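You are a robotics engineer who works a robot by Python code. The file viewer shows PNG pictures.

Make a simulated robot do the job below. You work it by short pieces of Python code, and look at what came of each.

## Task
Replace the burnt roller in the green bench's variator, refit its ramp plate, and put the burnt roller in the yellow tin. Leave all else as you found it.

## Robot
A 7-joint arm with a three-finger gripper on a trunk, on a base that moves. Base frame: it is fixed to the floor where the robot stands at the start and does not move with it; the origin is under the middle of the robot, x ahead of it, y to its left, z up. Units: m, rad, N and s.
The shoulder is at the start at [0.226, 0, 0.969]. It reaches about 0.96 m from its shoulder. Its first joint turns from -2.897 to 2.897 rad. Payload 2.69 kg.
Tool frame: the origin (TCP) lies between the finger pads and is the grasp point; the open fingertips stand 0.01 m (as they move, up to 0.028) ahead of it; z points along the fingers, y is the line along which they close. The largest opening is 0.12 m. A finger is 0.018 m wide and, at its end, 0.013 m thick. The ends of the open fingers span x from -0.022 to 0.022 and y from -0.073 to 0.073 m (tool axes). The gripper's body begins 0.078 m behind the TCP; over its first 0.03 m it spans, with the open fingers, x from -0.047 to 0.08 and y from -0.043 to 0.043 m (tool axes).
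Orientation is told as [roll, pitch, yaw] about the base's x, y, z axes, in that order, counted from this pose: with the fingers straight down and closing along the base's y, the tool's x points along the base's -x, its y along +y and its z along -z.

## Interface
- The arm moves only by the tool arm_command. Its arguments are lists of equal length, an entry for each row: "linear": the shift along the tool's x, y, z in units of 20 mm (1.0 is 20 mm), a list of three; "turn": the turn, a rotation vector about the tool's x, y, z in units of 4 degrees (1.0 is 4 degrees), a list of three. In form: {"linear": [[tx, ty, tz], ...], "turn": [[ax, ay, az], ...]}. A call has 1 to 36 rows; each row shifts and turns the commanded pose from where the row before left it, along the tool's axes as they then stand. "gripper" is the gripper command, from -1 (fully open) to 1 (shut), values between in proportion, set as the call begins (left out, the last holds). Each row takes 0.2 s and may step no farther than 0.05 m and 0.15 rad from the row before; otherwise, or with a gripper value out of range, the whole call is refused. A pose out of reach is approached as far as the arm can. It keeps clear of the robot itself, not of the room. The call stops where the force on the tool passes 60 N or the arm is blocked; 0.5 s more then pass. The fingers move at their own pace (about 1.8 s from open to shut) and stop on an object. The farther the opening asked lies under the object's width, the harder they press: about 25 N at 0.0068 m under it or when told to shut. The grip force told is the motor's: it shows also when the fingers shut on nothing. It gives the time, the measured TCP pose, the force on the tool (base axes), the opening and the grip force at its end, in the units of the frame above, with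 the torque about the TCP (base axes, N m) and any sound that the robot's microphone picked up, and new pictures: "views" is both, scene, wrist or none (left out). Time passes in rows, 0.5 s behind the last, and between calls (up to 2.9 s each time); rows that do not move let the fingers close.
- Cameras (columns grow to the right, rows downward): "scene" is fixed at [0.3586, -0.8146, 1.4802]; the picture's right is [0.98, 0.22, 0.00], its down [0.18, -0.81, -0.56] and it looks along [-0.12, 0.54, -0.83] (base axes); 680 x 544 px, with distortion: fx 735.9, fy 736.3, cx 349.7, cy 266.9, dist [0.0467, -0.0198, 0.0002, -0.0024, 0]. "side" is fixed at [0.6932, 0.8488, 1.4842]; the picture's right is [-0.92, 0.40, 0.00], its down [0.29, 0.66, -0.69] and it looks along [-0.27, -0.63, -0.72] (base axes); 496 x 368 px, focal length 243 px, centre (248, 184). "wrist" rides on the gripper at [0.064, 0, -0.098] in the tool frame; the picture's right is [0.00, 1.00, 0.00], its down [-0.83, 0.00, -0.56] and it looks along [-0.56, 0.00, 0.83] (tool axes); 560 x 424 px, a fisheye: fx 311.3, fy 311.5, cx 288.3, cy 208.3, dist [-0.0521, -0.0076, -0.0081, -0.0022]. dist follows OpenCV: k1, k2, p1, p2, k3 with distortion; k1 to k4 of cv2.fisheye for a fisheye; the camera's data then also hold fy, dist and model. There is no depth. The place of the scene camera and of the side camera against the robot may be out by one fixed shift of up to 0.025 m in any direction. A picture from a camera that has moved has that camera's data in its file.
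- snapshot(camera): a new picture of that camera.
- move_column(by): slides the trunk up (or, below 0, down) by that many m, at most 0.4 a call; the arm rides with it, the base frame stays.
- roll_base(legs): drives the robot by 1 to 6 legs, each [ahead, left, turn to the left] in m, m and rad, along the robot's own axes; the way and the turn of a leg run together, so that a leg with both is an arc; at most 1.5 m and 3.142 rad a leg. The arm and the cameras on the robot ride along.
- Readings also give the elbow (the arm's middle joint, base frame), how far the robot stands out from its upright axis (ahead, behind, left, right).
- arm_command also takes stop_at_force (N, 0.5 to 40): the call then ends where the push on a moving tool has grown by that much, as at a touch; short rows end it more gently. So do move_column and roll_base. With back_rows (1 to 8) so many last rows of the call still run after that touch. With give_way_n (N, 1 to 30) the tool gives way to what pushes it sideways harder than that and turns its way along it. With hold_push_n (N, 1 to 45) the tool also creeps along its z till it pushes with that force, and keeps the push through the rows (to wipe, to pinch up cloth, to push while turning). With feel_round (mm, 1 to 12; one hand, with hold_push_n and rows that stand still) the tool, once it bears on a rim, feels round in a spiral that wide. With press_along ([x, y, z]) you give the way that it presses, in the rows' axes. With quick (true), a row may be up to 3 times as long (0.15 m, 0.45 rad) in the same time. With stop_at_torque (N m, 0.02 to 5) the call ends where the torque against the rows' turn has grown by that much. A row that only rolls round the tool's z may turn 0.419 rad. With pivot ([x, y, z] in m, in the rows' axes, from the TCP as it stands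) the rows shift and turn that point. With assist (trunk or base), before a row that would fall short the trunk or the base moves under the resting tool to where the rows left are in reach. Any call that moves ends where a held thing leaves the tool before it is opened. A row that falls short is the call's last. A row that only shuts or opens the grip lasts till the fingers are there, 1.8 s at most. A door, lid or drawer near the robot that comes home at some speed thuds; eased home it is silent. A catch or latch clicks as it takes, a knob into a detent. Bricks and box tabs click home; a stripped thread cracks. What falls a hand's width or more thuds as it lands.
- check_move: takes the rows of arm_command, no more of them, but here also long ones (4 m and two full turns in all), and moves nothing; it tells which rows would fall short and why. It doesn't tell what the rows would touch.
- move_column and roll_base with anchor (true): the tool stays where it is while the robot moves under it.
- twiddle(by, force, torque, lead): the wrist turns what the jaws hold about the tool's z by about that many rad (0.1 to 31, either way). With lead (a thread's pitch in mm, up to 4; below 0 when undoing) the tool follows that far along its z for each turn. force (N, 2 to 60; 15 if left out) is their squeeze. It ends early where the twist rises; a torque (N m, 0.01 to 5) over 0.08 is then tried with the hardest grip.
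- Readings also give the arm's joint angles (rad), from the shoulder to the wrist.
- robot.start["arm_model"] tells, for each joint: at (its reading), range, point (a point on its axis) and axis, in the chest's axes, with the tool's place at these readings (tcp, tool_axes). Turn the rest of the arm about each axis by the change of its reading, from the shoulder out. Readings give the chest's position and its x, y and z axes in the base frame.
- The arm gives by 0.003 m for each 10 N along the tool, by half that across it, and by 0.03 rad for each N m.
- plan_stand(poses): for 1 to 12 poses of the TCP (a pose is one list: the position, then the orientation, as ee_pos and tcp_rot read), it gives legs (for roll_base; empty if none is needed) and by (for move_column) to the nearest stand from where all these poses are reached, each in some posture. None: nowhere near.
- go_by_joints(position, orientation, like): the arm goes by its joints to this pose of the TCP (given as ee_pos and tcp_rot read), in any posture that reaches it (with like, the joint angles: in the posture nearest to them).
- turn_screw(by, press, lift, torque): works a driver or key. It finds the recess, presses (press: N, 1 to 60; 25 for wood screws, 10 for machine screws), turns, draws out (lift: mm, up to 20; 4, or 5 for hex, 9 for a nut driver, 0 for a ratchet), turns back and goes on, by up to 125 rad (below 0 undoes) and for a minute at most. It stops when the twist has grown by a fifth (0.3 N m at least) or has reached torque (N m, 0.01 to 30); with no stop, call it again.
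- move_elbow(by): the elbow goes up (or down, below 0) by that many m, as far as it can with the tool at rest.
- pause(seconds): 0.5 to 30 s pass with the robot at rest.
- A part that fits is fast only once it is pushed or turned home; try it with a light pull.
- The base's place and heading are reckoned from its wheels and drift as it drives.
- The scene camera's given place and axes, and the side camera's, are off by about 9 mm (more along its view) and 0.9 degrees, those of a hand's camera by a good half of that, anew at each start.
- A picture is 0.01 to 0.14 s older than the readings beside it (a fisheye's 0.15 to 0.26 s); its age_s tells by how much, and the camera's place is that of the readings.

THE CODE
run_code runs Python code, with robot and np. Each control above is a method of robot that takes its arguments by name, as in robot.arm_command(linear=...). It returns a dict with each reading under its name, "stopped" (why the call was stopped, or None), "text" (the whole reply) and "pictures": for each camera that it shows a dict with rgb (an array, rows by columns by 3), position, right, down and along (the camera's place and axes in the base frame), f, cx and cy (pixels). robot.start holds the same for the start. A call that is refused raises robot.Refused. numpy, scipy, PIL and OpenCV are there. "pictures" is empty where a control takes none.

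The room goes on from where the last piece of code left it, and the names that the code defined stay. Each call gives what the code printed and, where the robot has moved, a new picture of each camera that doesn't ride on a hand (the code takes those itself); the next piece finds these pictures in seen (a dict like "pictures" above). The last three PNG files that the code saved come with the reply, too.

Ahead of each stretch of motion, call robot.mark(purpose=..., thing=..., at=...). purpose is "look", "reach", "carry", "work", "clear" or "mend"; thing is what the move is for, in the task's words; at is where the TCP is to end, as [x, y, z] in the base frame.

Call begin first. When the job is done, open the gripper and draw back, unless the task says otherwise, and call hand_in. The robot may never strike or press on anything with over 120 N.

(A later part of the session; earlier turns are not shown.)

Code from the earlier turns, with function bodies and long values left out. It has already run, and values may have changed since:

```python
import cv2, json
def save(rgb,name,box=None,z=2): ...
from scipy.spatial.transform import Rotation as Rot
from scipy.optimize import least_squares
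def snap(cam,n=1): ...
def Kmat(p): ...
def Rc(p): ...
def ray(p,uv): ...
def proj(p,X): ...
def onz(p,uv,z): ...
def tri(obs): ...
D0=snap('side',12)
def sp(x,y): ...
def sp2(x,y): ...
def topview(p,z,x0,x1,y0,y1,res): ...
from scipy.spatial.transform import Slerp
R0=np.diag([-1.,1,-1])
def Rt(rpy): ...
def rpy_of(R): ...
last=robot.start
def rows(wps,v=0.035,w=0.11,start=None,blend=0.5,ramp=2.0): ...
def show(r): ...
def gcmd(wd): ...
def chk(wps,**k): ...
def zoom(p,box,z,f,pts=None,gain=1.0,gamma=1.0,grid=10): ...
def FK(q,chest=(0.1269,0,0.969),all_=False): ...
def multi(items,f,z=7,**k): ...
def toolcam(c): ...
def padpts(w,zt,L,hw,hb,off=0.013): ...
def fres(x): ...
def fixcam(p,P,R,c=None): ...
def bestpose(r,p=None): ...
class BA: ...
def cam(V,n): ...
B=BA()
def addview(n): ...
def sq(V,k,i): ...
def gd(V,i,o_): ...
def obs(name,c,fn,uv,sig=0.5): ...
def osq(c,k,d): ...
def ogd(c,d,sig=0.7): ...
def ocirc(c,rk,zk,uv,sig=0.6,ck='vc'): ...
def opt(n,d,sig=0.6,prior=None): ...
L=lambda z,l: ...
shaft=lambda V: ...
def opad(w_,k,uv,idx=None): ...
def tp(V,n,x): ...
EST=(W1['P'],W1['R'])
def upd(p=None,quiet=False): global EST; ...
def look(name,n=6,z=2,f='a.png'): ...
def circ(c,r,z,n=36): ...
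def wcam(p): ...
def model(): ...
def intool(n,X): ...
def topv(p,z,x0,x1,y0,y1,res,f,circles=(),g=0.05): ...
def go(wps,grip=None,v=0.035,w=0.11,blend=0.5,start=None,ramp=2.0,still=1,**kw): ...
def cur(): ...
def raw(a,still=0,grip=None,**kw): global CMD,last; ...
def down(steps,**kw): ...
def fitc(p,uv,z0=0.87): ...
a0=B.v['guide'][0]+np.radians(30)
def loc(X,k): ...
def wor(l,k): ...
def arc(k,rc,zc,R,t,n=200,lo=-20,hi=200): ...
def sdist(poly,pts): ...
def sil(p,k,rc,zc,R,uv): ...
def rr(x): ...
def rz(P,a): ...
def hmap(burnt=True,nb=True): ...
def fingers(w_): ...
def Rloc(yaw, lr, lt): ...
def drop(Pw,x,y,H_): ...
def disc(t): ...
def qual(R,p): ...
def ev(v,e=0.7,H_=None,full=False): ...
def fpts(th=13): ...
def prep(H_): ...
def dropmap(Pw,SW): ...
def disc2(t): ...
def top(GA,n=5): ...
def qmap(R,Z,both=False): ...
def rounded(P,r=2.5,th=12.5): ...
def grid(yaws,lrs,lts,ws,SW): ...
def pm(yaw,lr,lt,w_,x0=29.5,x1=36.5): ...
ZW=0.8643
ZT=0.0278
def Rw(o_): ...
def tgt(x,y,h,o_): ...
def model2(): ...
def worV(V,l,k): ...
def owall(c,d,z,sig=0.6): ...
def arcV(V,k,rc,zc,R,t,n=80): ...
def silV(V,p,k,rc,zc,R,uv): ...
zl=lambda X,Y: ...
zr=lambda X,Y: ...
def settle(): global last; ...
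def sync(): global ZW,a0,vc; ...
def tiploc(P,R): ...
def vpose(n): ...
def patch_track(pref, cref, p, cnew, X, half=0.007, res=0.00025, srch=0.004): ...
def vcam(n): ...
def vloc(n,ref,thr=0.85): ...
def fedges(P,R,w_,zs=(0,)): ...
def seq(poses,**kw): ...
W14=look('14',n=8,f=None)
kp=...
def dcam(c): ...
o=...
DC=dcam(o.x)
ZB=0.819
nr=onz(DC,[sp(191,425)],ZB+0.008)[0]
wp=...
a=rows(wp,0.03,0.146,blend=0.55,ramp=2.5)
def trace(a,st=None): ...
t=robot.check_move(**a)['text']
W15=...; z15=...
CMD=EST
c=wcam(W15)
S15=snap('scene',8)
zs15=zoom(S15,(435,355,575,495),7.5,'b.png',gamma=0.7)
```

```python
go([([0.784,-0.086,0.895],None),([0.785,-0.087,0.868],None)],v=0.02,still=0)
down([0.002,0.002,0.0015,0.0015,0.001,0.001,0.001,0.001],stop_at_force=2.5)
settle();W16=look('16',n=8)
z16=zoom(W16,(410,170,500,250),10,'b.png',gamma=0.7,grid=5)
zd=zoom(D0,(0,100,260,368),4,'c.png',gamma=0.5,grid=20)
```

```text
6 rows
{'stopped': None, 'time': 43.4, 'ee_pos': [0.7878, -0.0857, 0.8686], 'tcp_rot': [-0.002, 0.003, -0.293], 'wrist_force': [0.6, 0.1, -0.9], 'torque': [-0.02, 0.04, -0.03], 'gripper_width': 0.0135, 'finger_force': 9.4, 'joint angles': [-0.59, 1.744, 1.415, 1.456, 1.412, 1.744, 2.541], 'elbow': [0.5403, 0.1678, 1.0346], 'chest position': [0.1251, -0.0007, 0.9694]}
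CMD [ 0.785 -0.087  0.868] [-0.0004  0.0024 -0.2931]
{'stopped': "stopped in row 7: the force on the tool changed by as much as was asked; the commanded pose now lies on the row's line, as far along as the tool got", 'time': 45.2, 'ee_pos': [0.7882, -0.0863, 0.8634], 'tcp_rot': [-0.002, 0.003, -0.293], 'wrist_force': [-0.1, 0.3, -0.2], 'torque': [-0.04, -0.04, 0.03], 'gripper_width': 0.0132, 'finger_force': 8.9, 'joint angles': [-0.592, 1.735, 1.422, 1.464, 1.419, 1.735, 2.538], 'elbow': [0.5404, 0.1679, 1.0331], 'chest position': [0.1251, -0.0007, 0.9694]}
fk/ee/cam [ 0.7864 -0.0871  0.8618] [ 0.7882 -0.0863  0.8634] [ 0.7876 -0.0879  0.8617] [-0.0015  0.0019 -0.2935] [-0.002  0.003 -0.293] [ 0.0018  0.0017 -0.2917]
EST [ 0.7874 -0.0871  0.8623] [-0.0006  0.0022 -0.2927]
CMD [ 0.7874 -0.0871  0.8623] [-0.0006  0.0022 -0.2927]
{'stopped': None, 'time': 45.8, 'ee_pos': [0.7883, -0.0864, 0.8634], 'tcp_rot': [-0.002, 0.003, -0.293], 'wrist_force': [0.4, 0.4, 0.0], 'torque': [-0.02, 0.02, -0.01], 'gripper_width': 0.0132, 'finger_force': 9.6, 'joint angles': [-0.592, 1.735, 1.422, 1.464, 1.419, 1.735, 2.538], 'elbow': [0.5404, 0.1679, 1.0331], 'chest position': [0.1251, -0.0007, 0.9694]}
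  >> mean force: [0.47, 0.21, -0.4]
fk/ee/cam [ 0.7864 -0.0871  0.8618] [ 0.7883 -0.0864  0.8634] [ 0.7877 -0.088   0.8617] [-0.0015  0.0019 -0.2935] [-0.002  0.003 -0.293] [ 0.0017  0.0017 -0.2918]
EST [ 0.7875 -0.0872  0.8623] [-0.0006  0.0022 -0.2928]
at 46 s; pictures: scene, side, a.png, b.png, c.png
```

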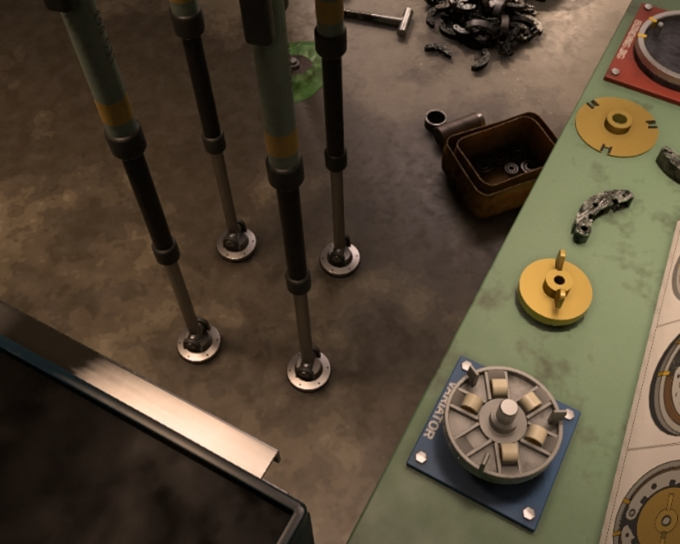

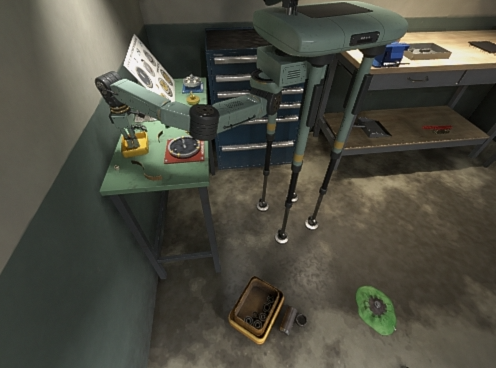

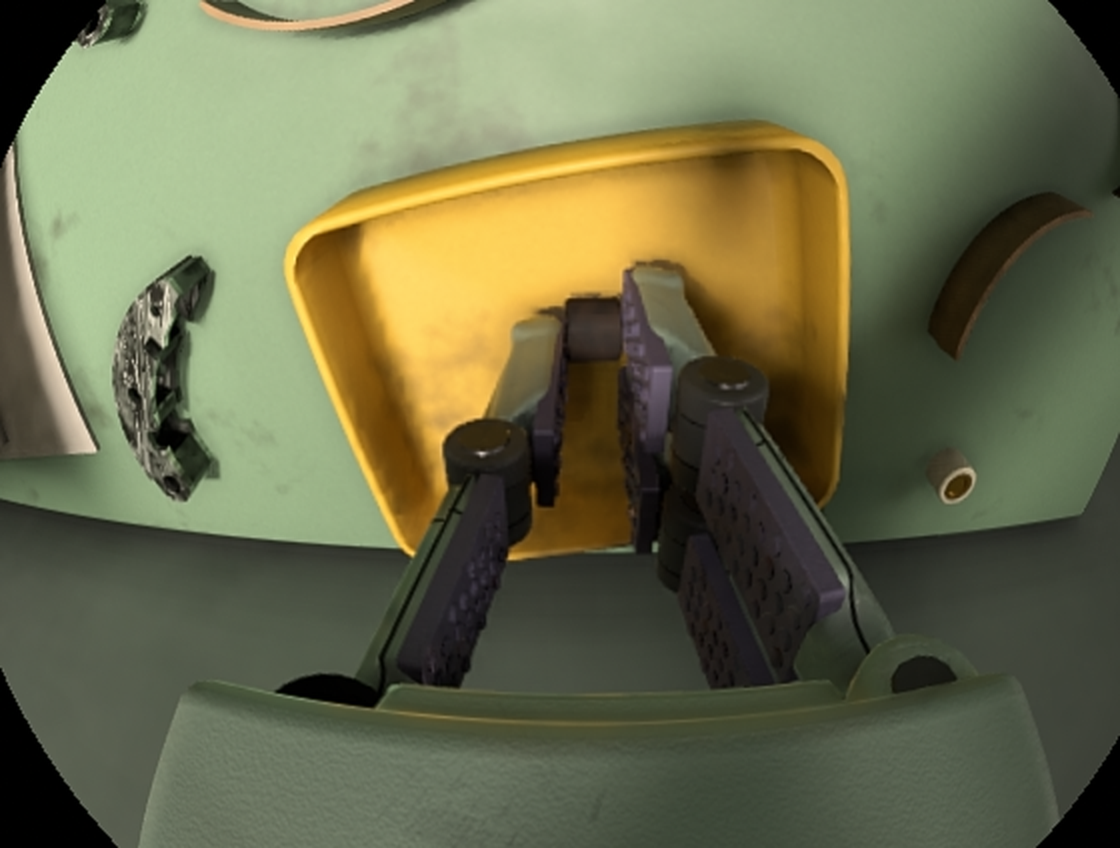

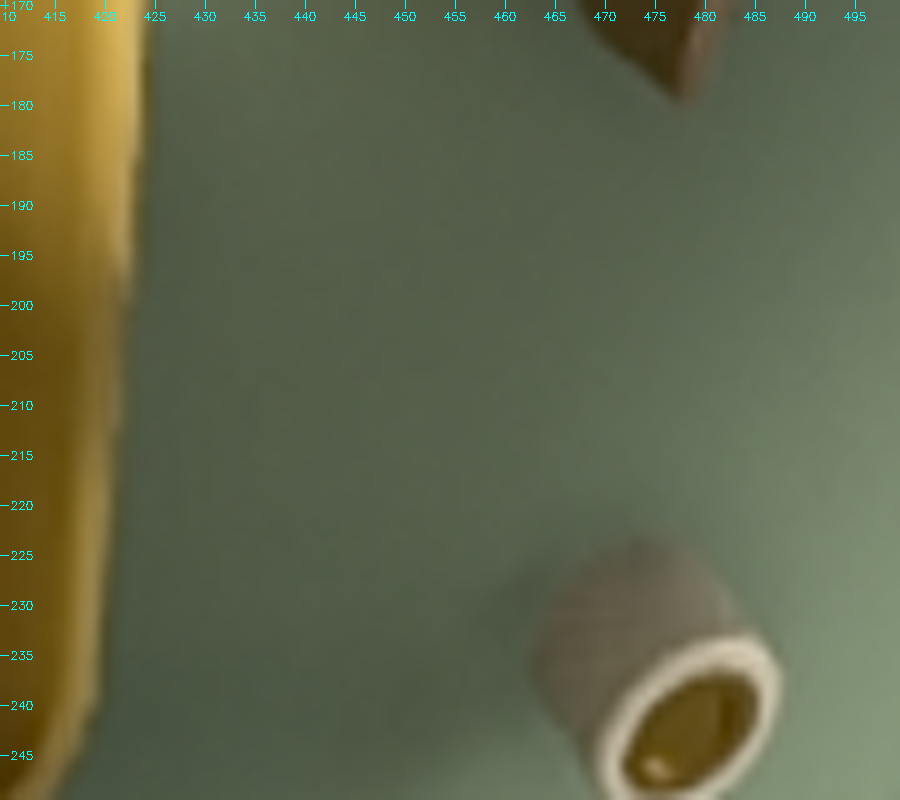

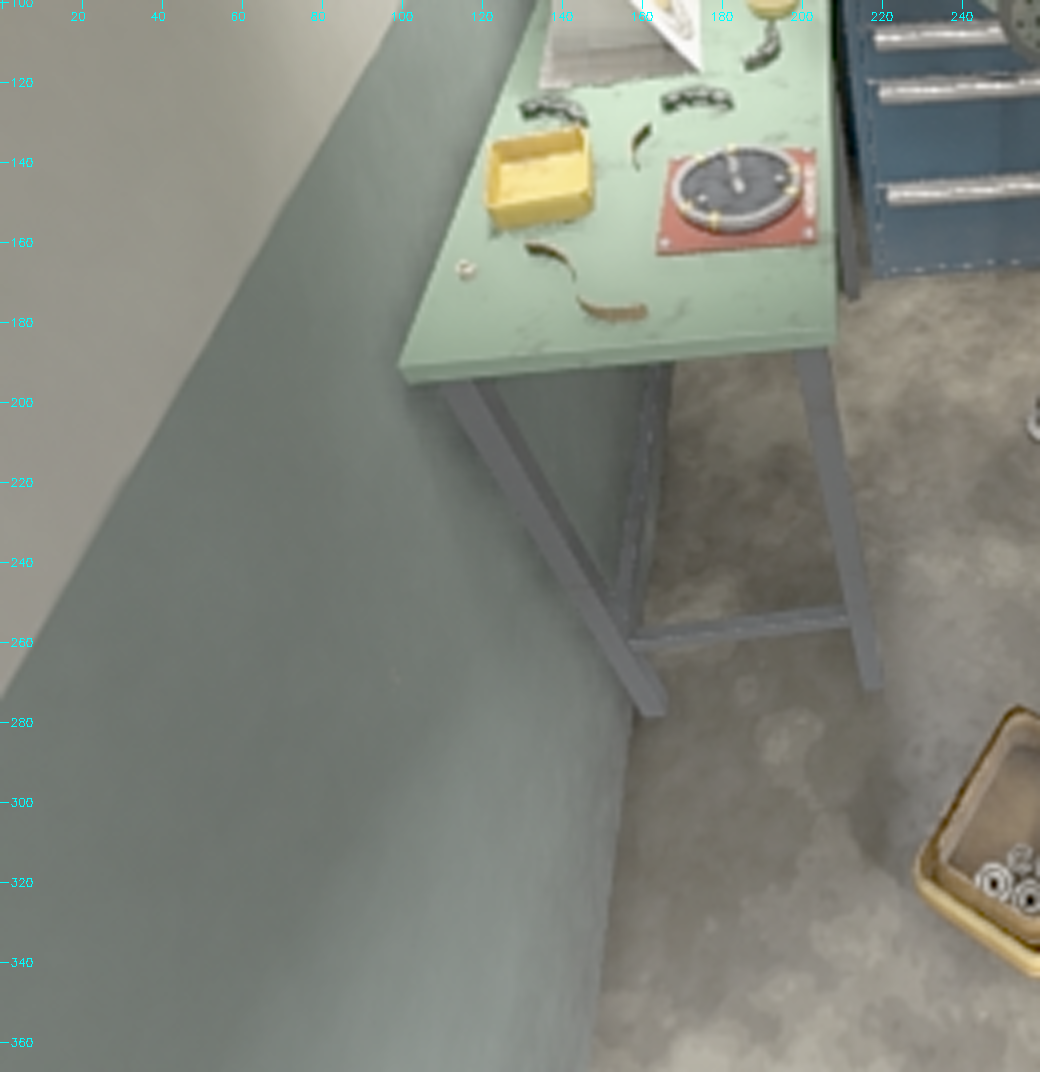

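```python
print(tri([(wcam(W15),z15(597,594)),(wcam(W16),z16(690,730))]),onz(wcam(W16),[z16(690,730)],0.832))
U=np.array([np.cos(-0.279),np.sin(-0.279),0]);Vv=np.array([-U[1],U[0],0])
NR=np.array([0.869,0.0212,ZB])
print('wall',(onz(DC,[zd(632,730),zd(612,890),zd(590,1060)],0)-NR)@U,'edge',(np.array([0.9354,0.118,0])-NR)@U)
print('wall W0',(onz(cam(B.V,'0'),[(225,203),(300,219),(370,233)],0)-NR)@U)
sc=cam(B.V,'S');print('ramp foot',loc(onz(sc,[zs15(236,625),zs15(287,694)],ZW-0.007),3))
AL=np.radians(15)
def Rpick(al=AL): return Rot.from_euler('z',-0.279).as_matrix()@Rot.from_euler('y',-al).as_matrix()@R0
def pickpose(cl,x0=-0.0058,NR_=None):
    R=Rpick();N=NR if NR_ is None else NR_;X=N+[0,0,(0.022-x0)*np.sin(AL)+cl];return X-R@[x0,0,ZT],R
Pp,Rp=pickpose(0.0003);print(Pp,Rp,rpy_of(Rp))
RC=Rp.T@(NR+[0,0,0.0065]-Pp);RA=Rp.T@[0,0,1.];print('roller in tool',RC,RA)
def placepose(r,t,h,RC=RC,RA=RA):
    er=np.array([np.cos(a0+np.pi),np.sin(a0+np.pi),0]);et=np.array([-er[1],er[0],0])
    y=np.array([0,1.,0]);y=y-RA*(RA@y);y/=np.linalg.norm(y)
    R=np.array([-et,er,np.cross(-et,er)]).T@np.array([RA,y,np.cross(RA,y)])
    return wor([r/1e3,t/1e3,ZW+h/1e3],3)[0]-R@RC,R
Pq,Rq=placepose(42.5,0,9);print(Pq,Rq,'wrist',Pq-0.235*Rq[:,2])
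def clear(P,R,w_,H_):
    X=P+(fingers(w_)/1000+[0,0,ZT])@R.T;l=(loc(X,3)-[0,0,ZW])*1000;l=l[(abs(l[:,1])<49.5)&(l[:,0]<79)]
    e,c=drop(l,0,0,H_);return round(-e,1),c.round(1)
Hn=hmap(burnt=False)
for w_ in(15.5,20,24,28,32): print(w_,clear(Pq,Rq,w_,Hn))
pre=pickpose(0.025)
wp=[(CMD[0]+[0,0,0.05],None),(pre[0]+[0,0,0.03],Rp),pickpose(0),(Pp+[-0.02,0,0.09],Rp),([0.55,-0.13,0.97],Slerp([0,1],Rot.from_matrix([Rp,Rq]))(0.4).as_matrix()),placepose(42.5,0,50),(Pq,Rq)]
print(np.degrees(Rot.from_matrix(Rq@Rp.T).as_rotvec()))
chk(wp,v=0.06,w=0.25,blend=0,ramp=1)
```

```text
(array([0.8678, 0.0201, 0.8339]), [array([-0.3,  0.4]), array([ 0.4, -0.5])]) [[0.8703 0.0211 0.832 ]]
wall [0.0595 0.0601 0.0616] edge 0.037174215954333144
wall W0 [0.0483 0.0356 0.0194]
ramp foot [[ 0.0339 -0.005   0.8586]
 [ 0.0337  0.0045  0.8586]]
[0.8567 0.0247 0.8518] [[-0.9286  0.2754  0.2488]
 [ 0.266   0.9613 -0.0713]
 [-0.2588  0.     -0.9659]] [ 0.     -0.2618 -0.279 ]
roller in tool [-0.0055  0.      0.0288] [-0.2588  0.     -0.9659]
[ 0.373  -0.5497  0.8874] [[ 0.1796 -0.7199  0.6705]
 [-0.1863 -0.6941 -0.6953]
 [ 0.9659  0.     -0.2588]] wrist [ 0.2155 -0.3863  0.9482]
15.5 (np.float64(3.6), array([ 21.1, -24.5,   8.4]))
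20 (np.float64(2.4), array([ 19. , -22.1,   8.9]))
24 (np.float64(2.4), array([ 19.3, -22.1,   8.9]))
28 (np.float64(2.4), array([ 17.4, -20.2,   8.4]))
32 (np.float64(2.4), array([ 17.6, -20.2,   8.4]))
[-97.9371  58.8812 110.3656]
would fall short: row 15, 16, 17, 18, 19, 20, 21 (row 15: joint 4 at its end (1 is at the shoulder); short by 0.053 m and 0.192 rad; another posture of the arm reaches the last pose; with assist the robot looks for a place from which the rows are in reach)
at 46 s; pictures: scene, side
```

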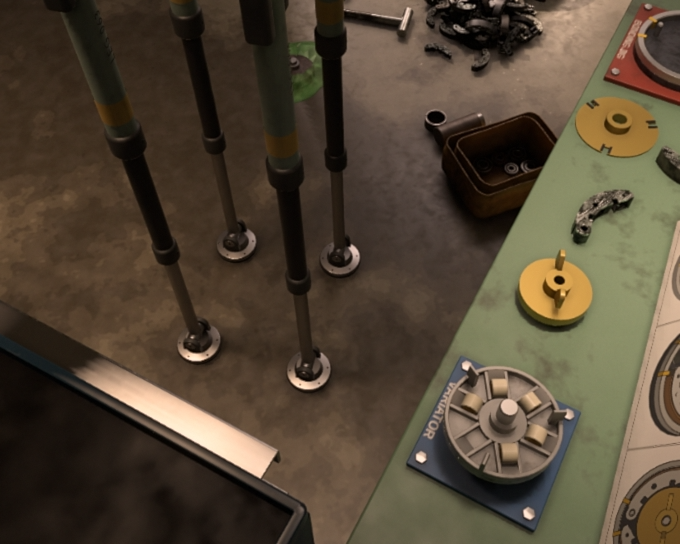

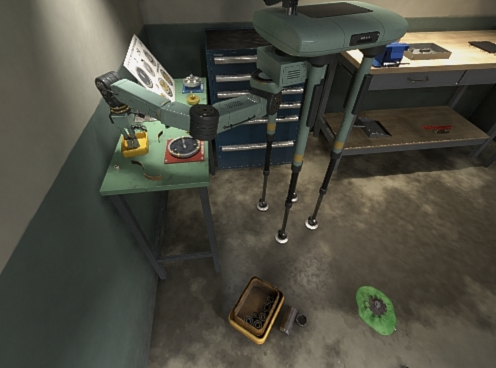

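```python
print(rpy_of(Rq))
def simIK(poses,q0):
    q=np.array(q0,float);out=[]
    for P,R in poses:
        def f(x):
            p,r,_=FK(x,all_=True);return np.r_[(p-P)*100,Rot.from_matrix(r@R.T).as_rotvec()*30,(x-q)*0.3]
        q=least_squares(f,q).x;out.append((q.copy(),FK(q,all_=True)[2]))
    return out
carry=[(Pp+[-0.02,0,0.085],Rp),([0.62,-0.10,0.96],[0,-0.05,0.75]),([0.47,-0.40,0.96],[0,0.25,2.0]),placepose(42.5,0,55)]
wp=[(CMD[0]+[0,0,0.05],None),(pre[0]+[0,0,0.03],Rp),pickpose(0)]+carry+[(Pq,Rq)]
a=rows(wp,v=0.06,w=0.22,blend=0,ramp=1);print(len(a['linear']),robot.check_move(**a)['text'])
tr=trace(a)
for (p,R),(q,pts) in zip(tr,simIK(tr,last['joint angles'])): print(p.round(3),q.round(2),pts[3].round(2),pts[5].round(2))
```

```text
[0.    1.309 2.338]
23 every row is in reach
[ 0.787 -0.087  0.892] [-0.58  1.78  1.39  1.43  1.39  1.78  2.55] [0.54 0.16 1.05] [ 0.79 -0.09  1.13]
[ 0.808 -0.054  0.911] [-0.64  1.79  1.36  1.42  1.42  1.74  2.62] [0.53 0.18 1.05] [ 0.79 -0.05  1.15]
[ 0.839 -0.003  0.908] [-0.74  1.76  1.35  1.41  1.49  1.64  2.72] [0.51 0.21 1.05] [0.8  0.01 1.14]
[0.857 0.025 0.88 ] [-0.8   1.71  1.37  1.43  1.56  1.55  2.77] [0.5  0.23 1.03] [0.8  0.04 1.11]
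[0.85  0.025 0.881] [-0.81  1.71  1.36  1.46  1.55  1.55  2.75] [0.5  0.23 1.03] [0.79 0.04 1.11]
[0.835 0.024 0.937] [-0.82  1.78  1.29  1.45  1.49  1.63  2.74] [0.49 0.23 1.05] [0.78 0.04 1.16]
[ 0.79  -0.002  0.942] [-0.85  1.82  1.29  1.6   1.44  1.67  2.39] [0.48 0.24 1.07] [0.74 0.   1.17]
[ 0.745 -0.028  0.947] [-0.86  1.87  1.28  1.73  1.37  1.7   2.05] [0.48 0.24 1.08] [ 0.7  -0.03  1.18]
[ 0.7   -0.054  0.951] [-0.86  1.92  1.26  1.82  1.27  1.72  1.73] [0.47 0.23 1.1 ] [ 0.67 -0.06  1.18]
[ 0.655 -0.08   0.956] [-0.86  1.98  1.25  1.91  1.16  1.71  1.41] [0.47 0.22 1.12] [ 0.64 -0.09  1.19]
[ 0.614 -0.112  0.96 ] [-0.84  2.05  1.24  1.97  1.04  1.67  1.11] [0.46 0.21 1.14] [ 0.61 -0.12  1.2 ]
[ 0.589 -0.163  0.96 ] [-0.76  2.11  1.26  1.99  0.97  1.57  0.8 ] [0.47 0.18 1.16] [ 0.58 -0.16  1.2 ]
[ 0.563 -0.214  0.96 ] [-0.68  2.19  1.28  2.01  0.91  1.46  0.51] [0.47 0.15 1.19] [ 0.56 -0.2   1.19]
[ 0.538 -0.265  0.96 ] [-0.58  2.27  1.32  2.01  0.86  1.34  0.22] [0.47 0.12 1.21] [ 0.53 -0.24  1.19]
[ 0.512 -0.316  0.96 ] [-0.47  2.36  1.38  2.    0.83  1.23 -0.06] [0.46 0.08 1.23] [ 0.5  -0.28  1.19]
[ 0.487 -0.367  0.96 ] [-0.32  2.46  1.47  1.97  0.8   1.12 -0.34] [0.45 0.04 1.25] [ 0.47 -0.32  1.19]
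[ 0.463 -0.41   0.958] [-0.21  2.55  1.54  1.99  0.82  0.98 -0.6 ] [0.43 0.01 1.27] [ 0.43 -0.34  1.18]
[ 0.444 -0.44   0.953] [-0.19  2.72  1.57  2.11  0.97  0.7  -0.87] [ 0.38 -0.01  1.3 ] [ 0.38 -0.34  1.16]
[ 0.425 -0.469  0.948] [-0.    2.85  1.73  2.2   1.36  0.53 -1.41] [ 0.33 -0.03  1.31] [ 0.33 -0.34  1.12]
[ 0.406 -0.499  0.942] [ 0.25  2.71  1.82  2.26  1.89  0.81 -1.97] [ 0.37 -0.07  1.29] [ 0.28 -0.35  1.08]
[ 0.387 -0.528  0.937] [ 0.52  2.56  1.97  2.25  2.16  1.16 -2.23] [ 0.39 -0.13  1.26] [ 0.24 -0.37  1.03]
[ 0.373 -0.55   0.917] [ 0.72  2.4   2.11  2.21  2.32  1.43 -2.36] [ 0.4  -0.19  1.22] [ 0.22 -0.39  0.98]
[ 0.373 -0.55   0.887] [ 0.77  2.33  2.16  2.21  2.38  1.48 -2.4 ] [ 0.41 -0.21  1.2 ] [ 0.22 -0.39  0.95]
at 46 s; pictures: scene, side
```

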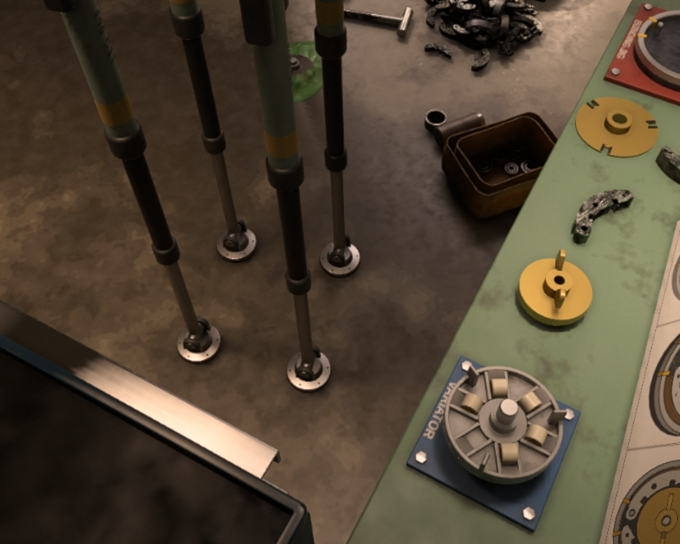

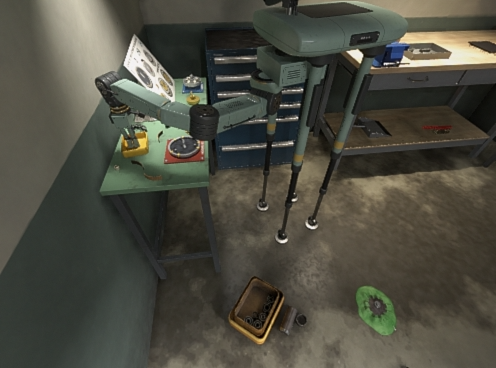

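```python
NR=np.array([0.8695,0.0212,ZB])
up=(CMD[0]+[0,0,0.048],None)
robot.mark(purpose='clear',thing='burnt roller',at=up[0].tolist())
b=rows([up],0.02,ramp=1);raw(dict(linear=[[0,0,0]]+b['linear'],turn=[[0,0,0]]+b['turn']),grip=0.030)
W17=look('17',n=3,f='c.png')
robot.mark(purpose='reach',thing='new roller',at=pickpose(0)[0].tolist())
pre=pickpose(0.018)
go([(pickpose(0.055)[0]+[-0.004,-0.006,0],Rp),pre],v=0.025,still=0);settle()
W18=look('18',n=8)
z18=zoom(W18,(250,120,350,220),10,'b.png',gamma=0.7,grid=5,pts=proj(wcam(W18),circ(NR,0.008,ZB+0.013,16)))
```

```text
{'stopped': None, 'time': 47.6, 'ee_pos': [0.7857, -0.0862, 0.9088], 'tcp_rot': [-0.002, 0.003, -0.293], 'wrist_force': [0.2, -0.3, 0.6], 'torque': [-0.02, 0.02, -0.01], 'gripper_width': 0.0297, 'finger_force': 0.0, 'joint angles': [-0.576, 1.798, 1.375, 1.41, 1.37, 1.798, 2.553], 'elbow': [0.5402, 0.1626, 1.0594], 'chest position': [0.125, -0.0007, 0.9694]}
CMD [ 0.7874 -0.0871  0.9103] [-0.0006  0.0022 -0.2927]
fk/ee/cam [ 0.7854 -0.0864  0.9089] [ 0.7857 -0.0862  0.9088] [ 0.7865 -0.087   0.9076] [-0.0008  0.0032 -0.291 ] [-0.002  0.003 -0.293] [ 0.0001  0.0029 -0.2922]
EST [ 0.7859 -0.0866  0.9084] [-0.0009  0.003  -0.2921]
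9 rows
{'stopped': None, 'time': 49.7, 'ee_pos': [0.8573, 0.0259, 0.8695], 'tcp_rot': [-0.003, -0.264, -0.281], 'wrist_force': [0.4, 0.8, -0.9], 'torque': [0.01, -0.03, 0.0], 'gripper_width': 0.0297, 'finger_force': 0.0, 'joint angles': [-0.803, 1.691, 1.379, 1.443, 1.567, 1.527, 2.77], 'elbow': [0.4985, 0.233, 1.0217], 'chest position': [0.1251, -0.0007, 0.9694]}
CMD [0.8572 0.0247 0.8695] [ 0.     -0.2618 -0.279 ]
{'stopped': None, 'time': 50.2, 'ee_pos': [0.8573, 0.0258, 0.8699], 'tcp_rot': [-0.001, -0.264, -0.281], 'wrist_force': [-0.8, 0.3, -0.1], 'torque': [0.0, 0.02, -0.04], 'gripper_width': 0.0297, 'finger_force': 0.0, 'joint angles': [-0.803, 1.693, 1.377, 1.443, 1.567, 1.527, 2.77], 'elbow': [0.4985, 0.233, 1.0217], 'chest position': [0.1251, -0.0007, 0.9694]}
  >> mean force: [-0.33, -0.19, -0.05]
fk/ee/cam [0.8559 0.0251 0.8702] [0.8573 0.0258 0.8699] [0.858  0.0258 0.8701] [-0.0034 -0.2675 -0.2825] [-0.001 -0.264 -0.281] [-0.0009 -0.2665 -0.2826]
EST [0.8571 0.0256 0.8701] [-0.0018 -0.266  -0.282 ]
at 50 s; pictures: scene, side, c.png, a.png, b.png
```

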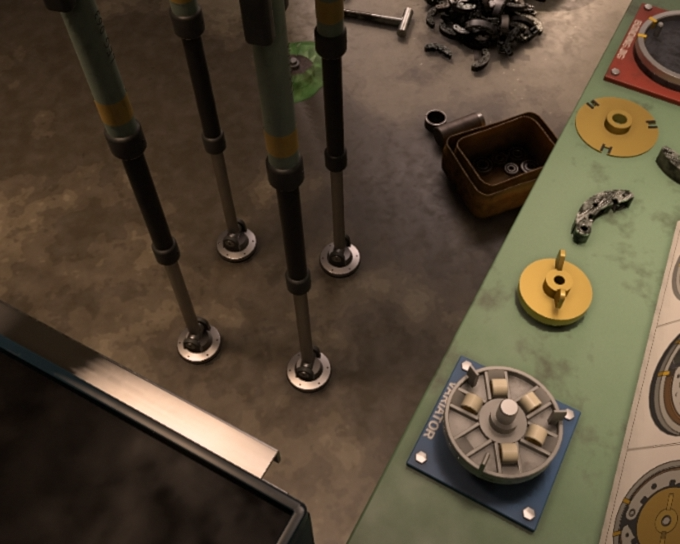

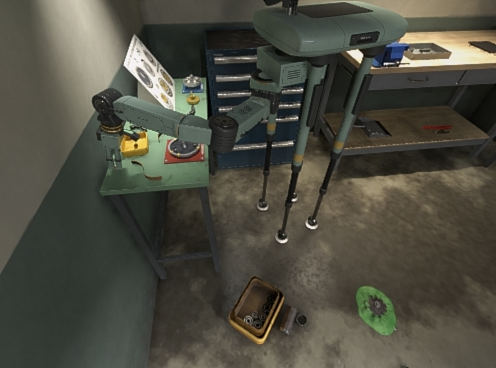

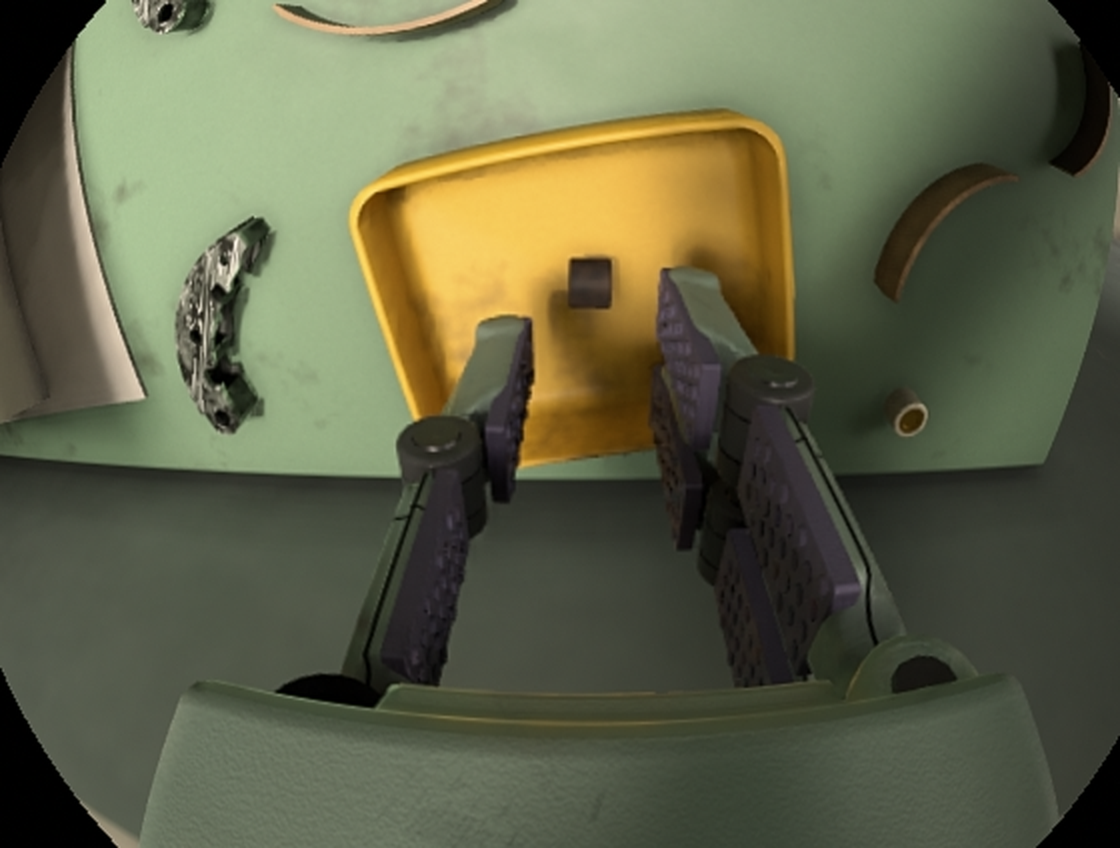

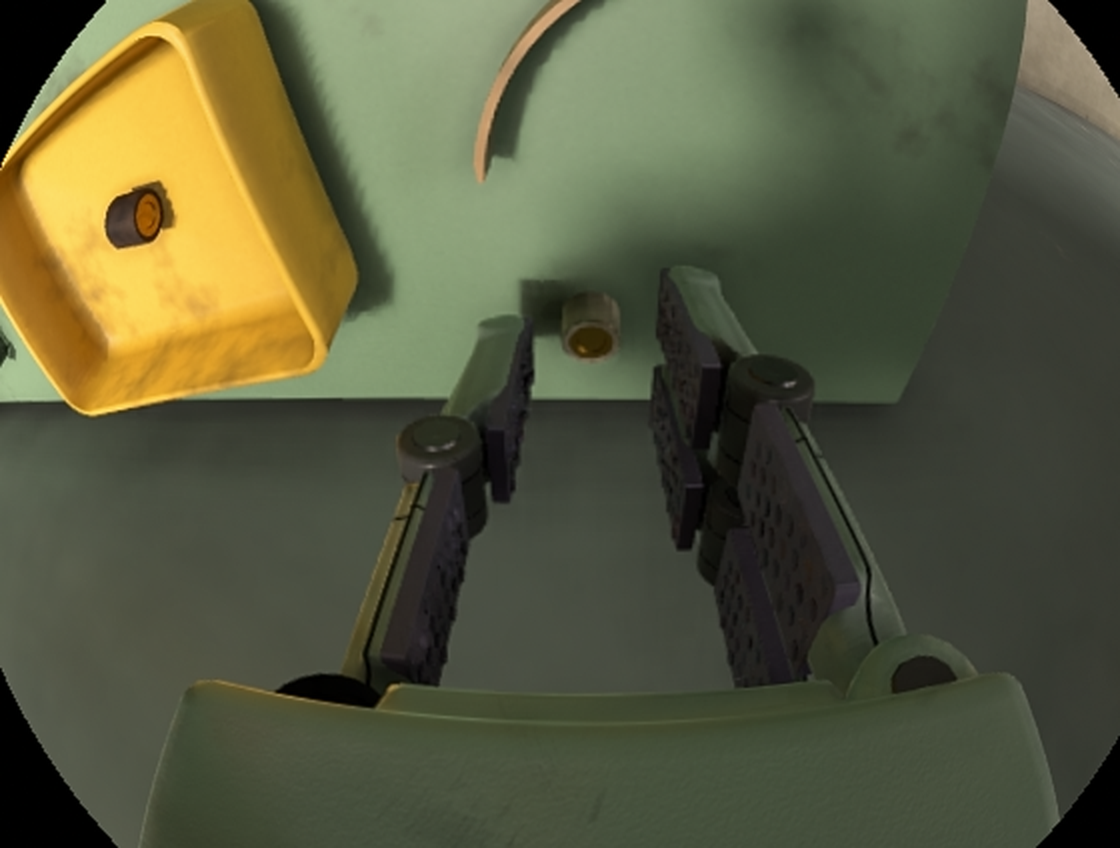

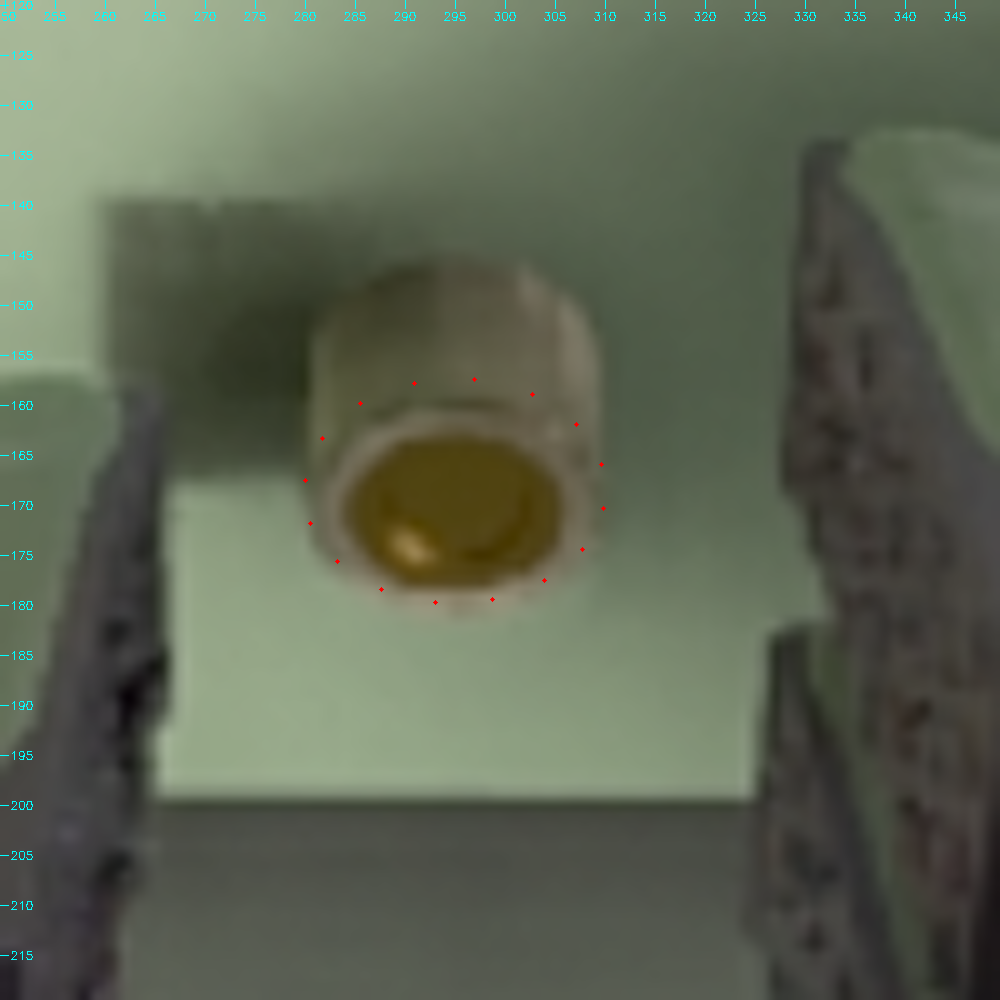

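```python
X,e=tri([(wcam(W15),z15(597,594)),(wcam(W16),z16(690,730)),(wcam(W18),z18(453,513))]);print(X,e)
N2=onz(wcam(W18),[z18(453,513)],0.8328)[0];print(N2);N2[2]=0.8198
off=EST[0]-CMD[0];off[2]=0;print(off)
seq([pickpose(c/1000,NR_=N2-off) for c in(14.5,11,7.5,5,3.2,1.8,0.8,0,-0.8,-1.6,-2.4,-3.2,-4,-4.8)],stop_at_force=2.5);settle()
W19=look('19',n=8,f=None)
z19=zoom(W19,(250,125,350,225),10,'b.png',gamma=0.7,grid=5,pts=proj(toolcam(B.v['wc']),[RC+RA*0.0065]))
print('corner z',(EST[0]+EST[1]@[0.022,0.02,0.028])[2])
```

```text
[0.8695 0.0209 0.8326] [array([-0. ,  0.9]), array([ 0.3, -0.3]), array([-0.3, -1.1])]
[0.8701 0.0209 0.8328]
[-0.0001  0.0009  0.    ]
{'stopped': "stopped in row 10: the force on the tool changed by as much as was asked; the commanded pose now lies on the row's line, as far along as the tool got", 'time': 52.8, 'ee_pos': [0.8584, 0.0237, 0.8526], 'tcp_rot': [-0.001, -0.264, -0.281], 'wrist_force': [-0.1, -0.2, -1.0], 'torque': [0.01, 0.0, -0.03], 'gripper_width': 0.0297, 'finger_force': 0.1, 'joint angles': [-0.801, 1.672, 1.398, 1.452, 1.587, 1.506, 2.765], 'elbow': [0.5001, 0.2317, 1.0109], 'chest position': [0.1251, -0.0007, 0.9694]}
fk/ee/cam [0.8576 0.0232 0.8529] [0.8584 0.0237 0.8526] [0.8581 0.0244 0.853 ] [-0.0008 -0.266  -0.2849] [-0.001 -0.264 -0.281] [-0.0012 -0.2648 -0.2813]
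EST [0.858  0.0238 0.8528] [-0.001  -0.2649 -0.2824]
CMD [0.858  0.0238 0.8528] [-0.001  -0.2649 -0.2824]
{'stopped': None, 'time': 53.3, 'ee_pos': [0.8584, 0.0237, 0.8527], 'tcp_rot': [-0.001, -0.264, -0.281], 'wrist_force': [0.0, -0.8, 0.6], 'torque': [-0.03, 0.0, 0.02], 'gripper_width': 0.0297, 'finger_force': 0.1, 'joint angles': [-0.801, 1.672, 1.398, 1.452, 1.587, 1.506, 2.765], 'elbow': [0.5001, 0.2317, 1.0109], 'chest position': [0.1251, -0.0007, 0.9694]}
  >> mean force: [0.13, -0.08, 0.23]
fk/ee/cam [0.8576 0.0232 0.8529] [0.8584 0.0237 0.8527] [0.8582 0.0244 0.853 ] [-0.0008 -0.266  -0.2849] [-0.001 -0.264 -0.281] [-0.0018 -0.265  -0.281 ]
EST [0.858  0.0238 0.8529] [-0.0012 -0.265  -0.2823]
corner z 0.8200560155940578
at 53 s; pictures: scene, side, b.png
```

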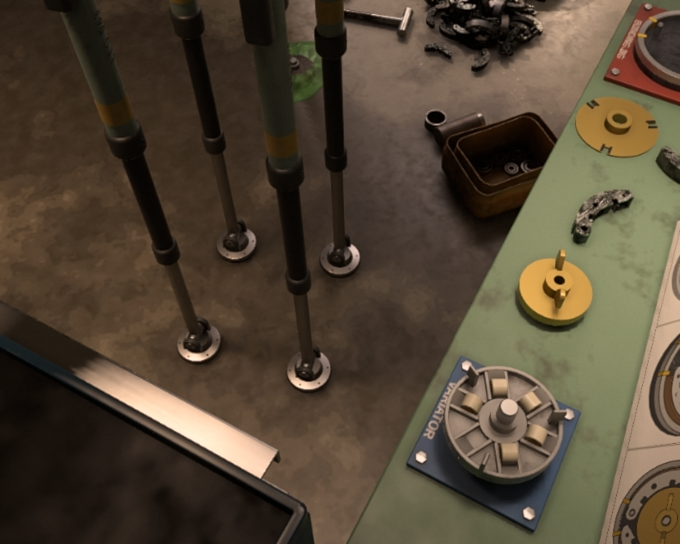

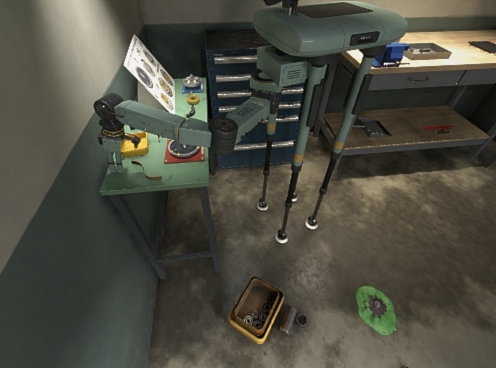

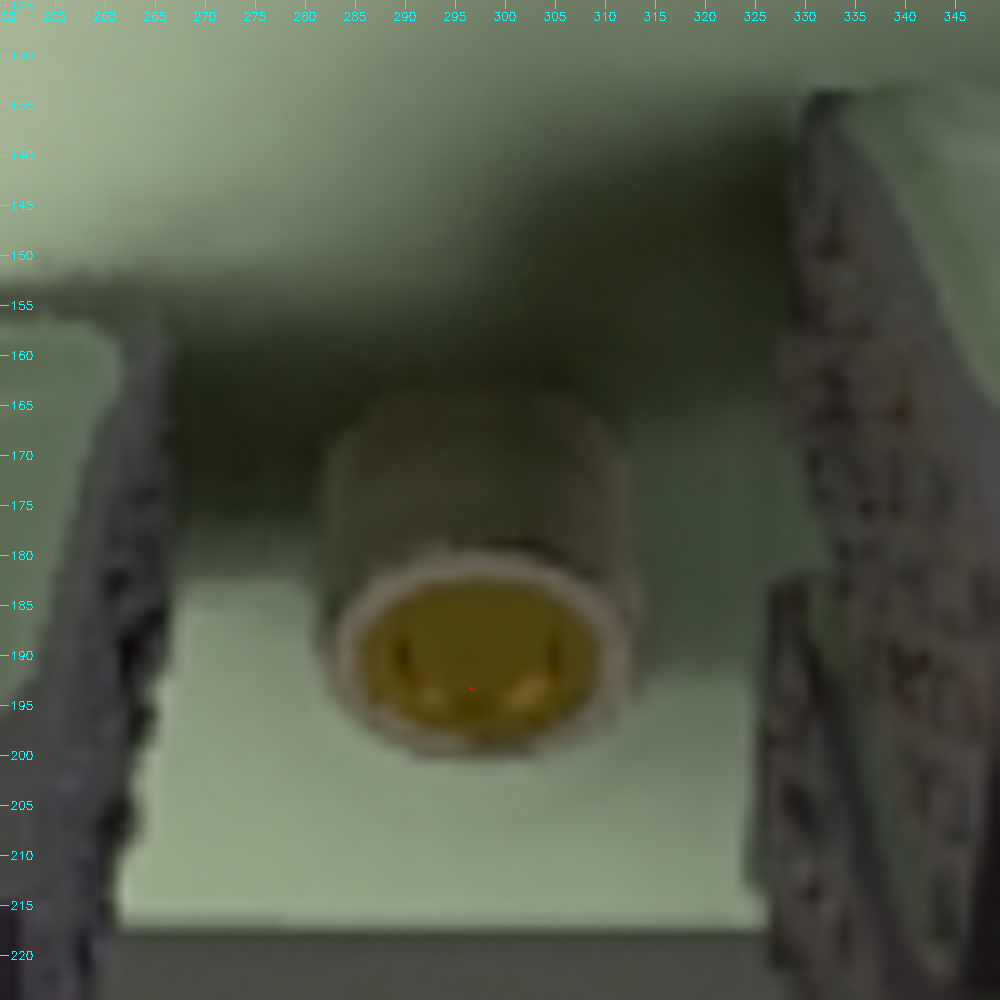

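```python
ob=[(W15,z15(597,594)),(W16,z16(690,730)),(W18,z18(453,513)),(W19,z19(477,657))]
print(tri([(wcam(p),u) for p,u in ob]))
for z in(0.830,0.8315,0.833):
    print(z,[onz(wcam(p),[u],z)[0,:2] for p,u in ob], W19['R'].T@(onz(wcam(W19),[ob[3][1]],z)[0]-W19['P']))
print('want',RC+RA*0.0065)
save(W19['rgb'],'a.png',None,2)
```

```text
(array([0.8693, 0.0209, 0.8326]), [array([-0.1,  0.8]), array([ 0.3, -0.5]), array([-0.5, -1.3]), array([0.3, 0.7])])
0.83 [array([0.8705, 0.022 ]), array([0.8725, 0.0224]), array([0.8725, 0.0203]), array([0.8713, 0.0202])] [-0.0073  0.0003  0.0257]
0.8315 [array([0.8693, 0.0214]), array([0.8709, 0.0214]), array([0.8712, 0.0206]), array([0.8699, 0.0206])] [-0.0062  0.0003  0.0238]
0.833 [array([0.8682, 0.0208]), array([0.8692, 0.0204]), array([0.8699, 0.021 ]), array([0.8684, 0.0209])] [-0.0051  0.0002  0.022 ]
want [-0.0072  0.      0.0225]
at 53 s; pictures: a.png
```

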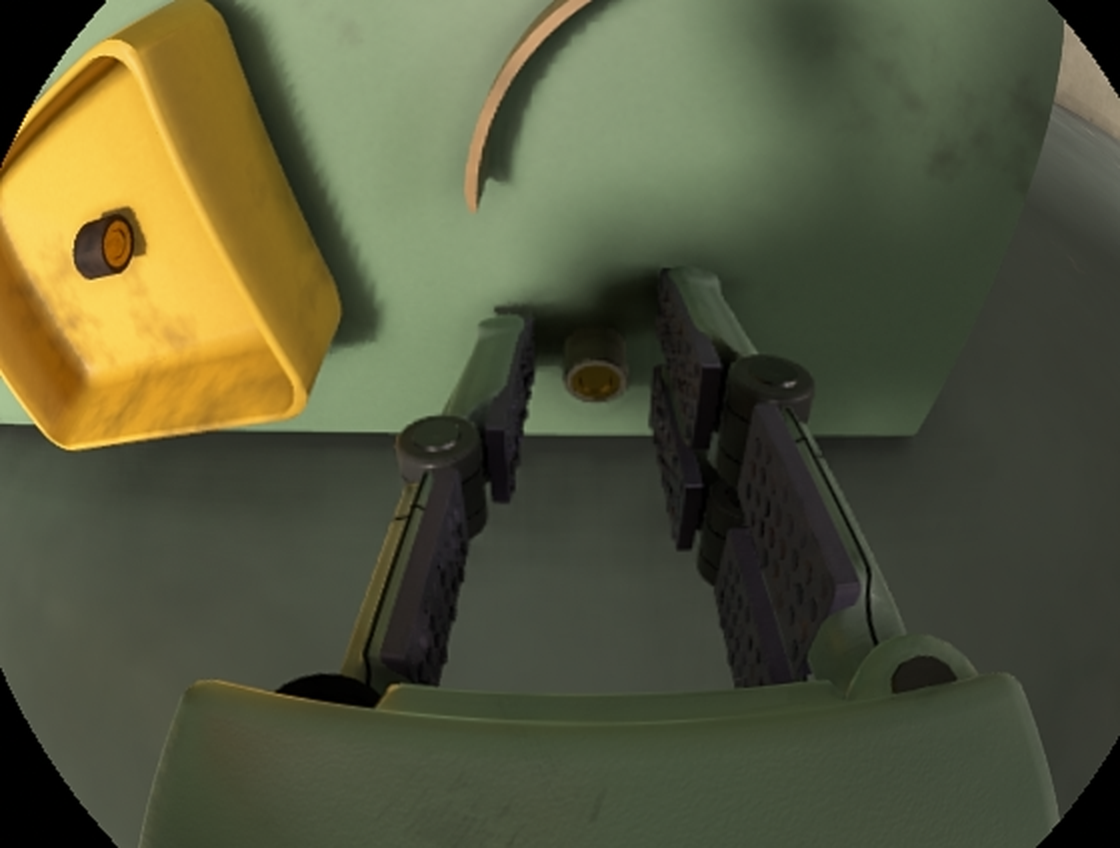

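```python
seq([(CMD[0]-U*0.002+Vv*0.0002+[0,0,0.0002],CMD[1])]);settle()
W20=look('20',n=6,f=None)
def track(p0,p1,box,s_=8):
    x0,y0,x1,y1=box;m=cv2.matchTemplate(cv2.resize(p1['f32'][y0-s_:y1+s_,x0-s_:x1+s_].astype(np.float32),None,fx=5,fy=5,interpolation=cv2.INTER_CUBIC),cv2.resize(p0['f32'][y0:y1,x0:x1].astype(np.float32),None,fx=5,fy=5,interpolation=cv2.INTER_CUBIC),cv2.TM_CCOEFF_NORMED)
    i,j=np.unravel_index(m.argmax(),m.shape);return np.array([j,i])/5-s_,m.max()
d,m=track(W19,W20,(283,178,312,202));t=W20['R'].T@(onz(wcam(W20),[np.array(z19(477,657))+d],0.8326)[0]-W20['P']);print(d,m,t)
if abs(t[0]+0.0072)<0.0011 and abs(t[1])<0.002:
    raw(dict(linear=[],turn=[]),still=1,grip=0.011);settle()
W21=look('21',n=8,f=None)
z21=zoom(W21,(250,125,350,225),10,'b.png',gamma=0.55,grid=5,pts=proj(toolcam(B.v['wc']),[RC+RA*0.0065]))
```

```text
{'stopped': None, 'time': 53.7, 'ee_pos': [0.8574, 0.0252, 0.8528], 'tcp_rot': [-0.001, -0.267, -0.283], 'wrist_force': [2.3, -0.6, 2.6], 'torque': [0.07, -0.02, -0.01], 'gripper_width': 0.0297, 'finger_force': 0.0, 'joint angles': [-0.806, 1.672, 1.398, 1.459, 1.587, 1.504, 2.761], 'elbow': [0.4962, 0.2345, 1.0128], 'chest position': [0.125, -0.0007, 0.9695]}
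CMD [0.8562 0.0245 0.853 ] [-0.001  -0.2649 -0.2824]
{'stopped': None, 'time': 54.2, 'ee_pos': [0.8572, 0.0252, 0.8528], 'tcp_rot': [0.002, -0.266, -0.285], 'wrist_force': [2.2, -0.6, 2.6], 'torque': [0.0, -0.03, 0.01], 'gripper_width': 0.0297, 'finger_force': 0.0, 'joint angles': [-0.806, 1.672, 1.398, 1.461, 1.587, 1.504, 2.763], 'elbow': [0.496, 0.2337, 1.01], 'chest position': [0.125, -0.0007, 0.9695]}
  >> mean force: [0.86, -0.27, 2.52]
fk/ee/cam [0.8559 0.0232 0.8529] [0.8572 0.0252 0.8528] [0.8565 0.0233 0.8533] [-0.0002 -0.2678 -0.2871] [ 0.002 -0.266 -0.285] [ 0.0027 -0.2695 -0.2833]
EST [0.8565 0.0239 0.853 ] [ 0.0015 -0.2677 -0.2851]
[-0.4  2.6] 0.91547924 [-0.0073  0.0001  0.0232]
{'stopped': None, 'time': 55.5, 'ee_pos': [0.8569, 0.0255, 0.8525], 'tcp_rot': [0.002, -0.266, -0.285], 'wrist_force': [0.6, -0.2, 0.6], 'torque': [-0.01, -0.02, -0.02], 'gripper_width': 0.016, 'finger_force': 14.3, 'joint angles': [-0.808, 1.672, 1.398, 1.461, 1.587, 1.504, 2.761], 'elbow': [0.4999, 0.2334, 1.0135], 'chest position': [0.1251, -0.0007, 0.9694]}
  >> mean force: [0.26, -0.28, 0.7]
CMD [0.8562 0.0245 0.853 ] [-0.001  -0.2649 -0.2824]
{'stopped': None, 'time': 56.0, 'ee_pos': [0.8569, 0.0255, 0.8525], 'tcp_rot': [0.002, -0.266, -0.285], 'wrist_force': [0.0, -0.6, -0.5], 'torque': [-0.01, 0.01, -0.01], 'gripper_width': 0.016, 'finger_force': 14.4, 'joint angles': [-0.808, 1.672, 1.398, 1.461, 1.587, 1.504, 2.761], 'elbow': [0.4999, 0.2334, 1.0135], 'chest position': [0.1251, -0.0007, 0.9694]}
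  >> mean force: [0.16, 0.22, 0.11]
fk/ee/cam [0.856  0.0244 0.8528] [0.8569 0.0255 0.8525] [0.8562 0.0235 0.8531] [-0.0008 -0.2678 -0.2831] [ 0.002 -0.266 -0.285] [ 0.0029 -0.2692 -0.2834]
EST [0.8564 0.0245 0.8528] [ 0.0014 -0.2677 -0.2838]
at 56 s; pictures: scene, side, b.png
```

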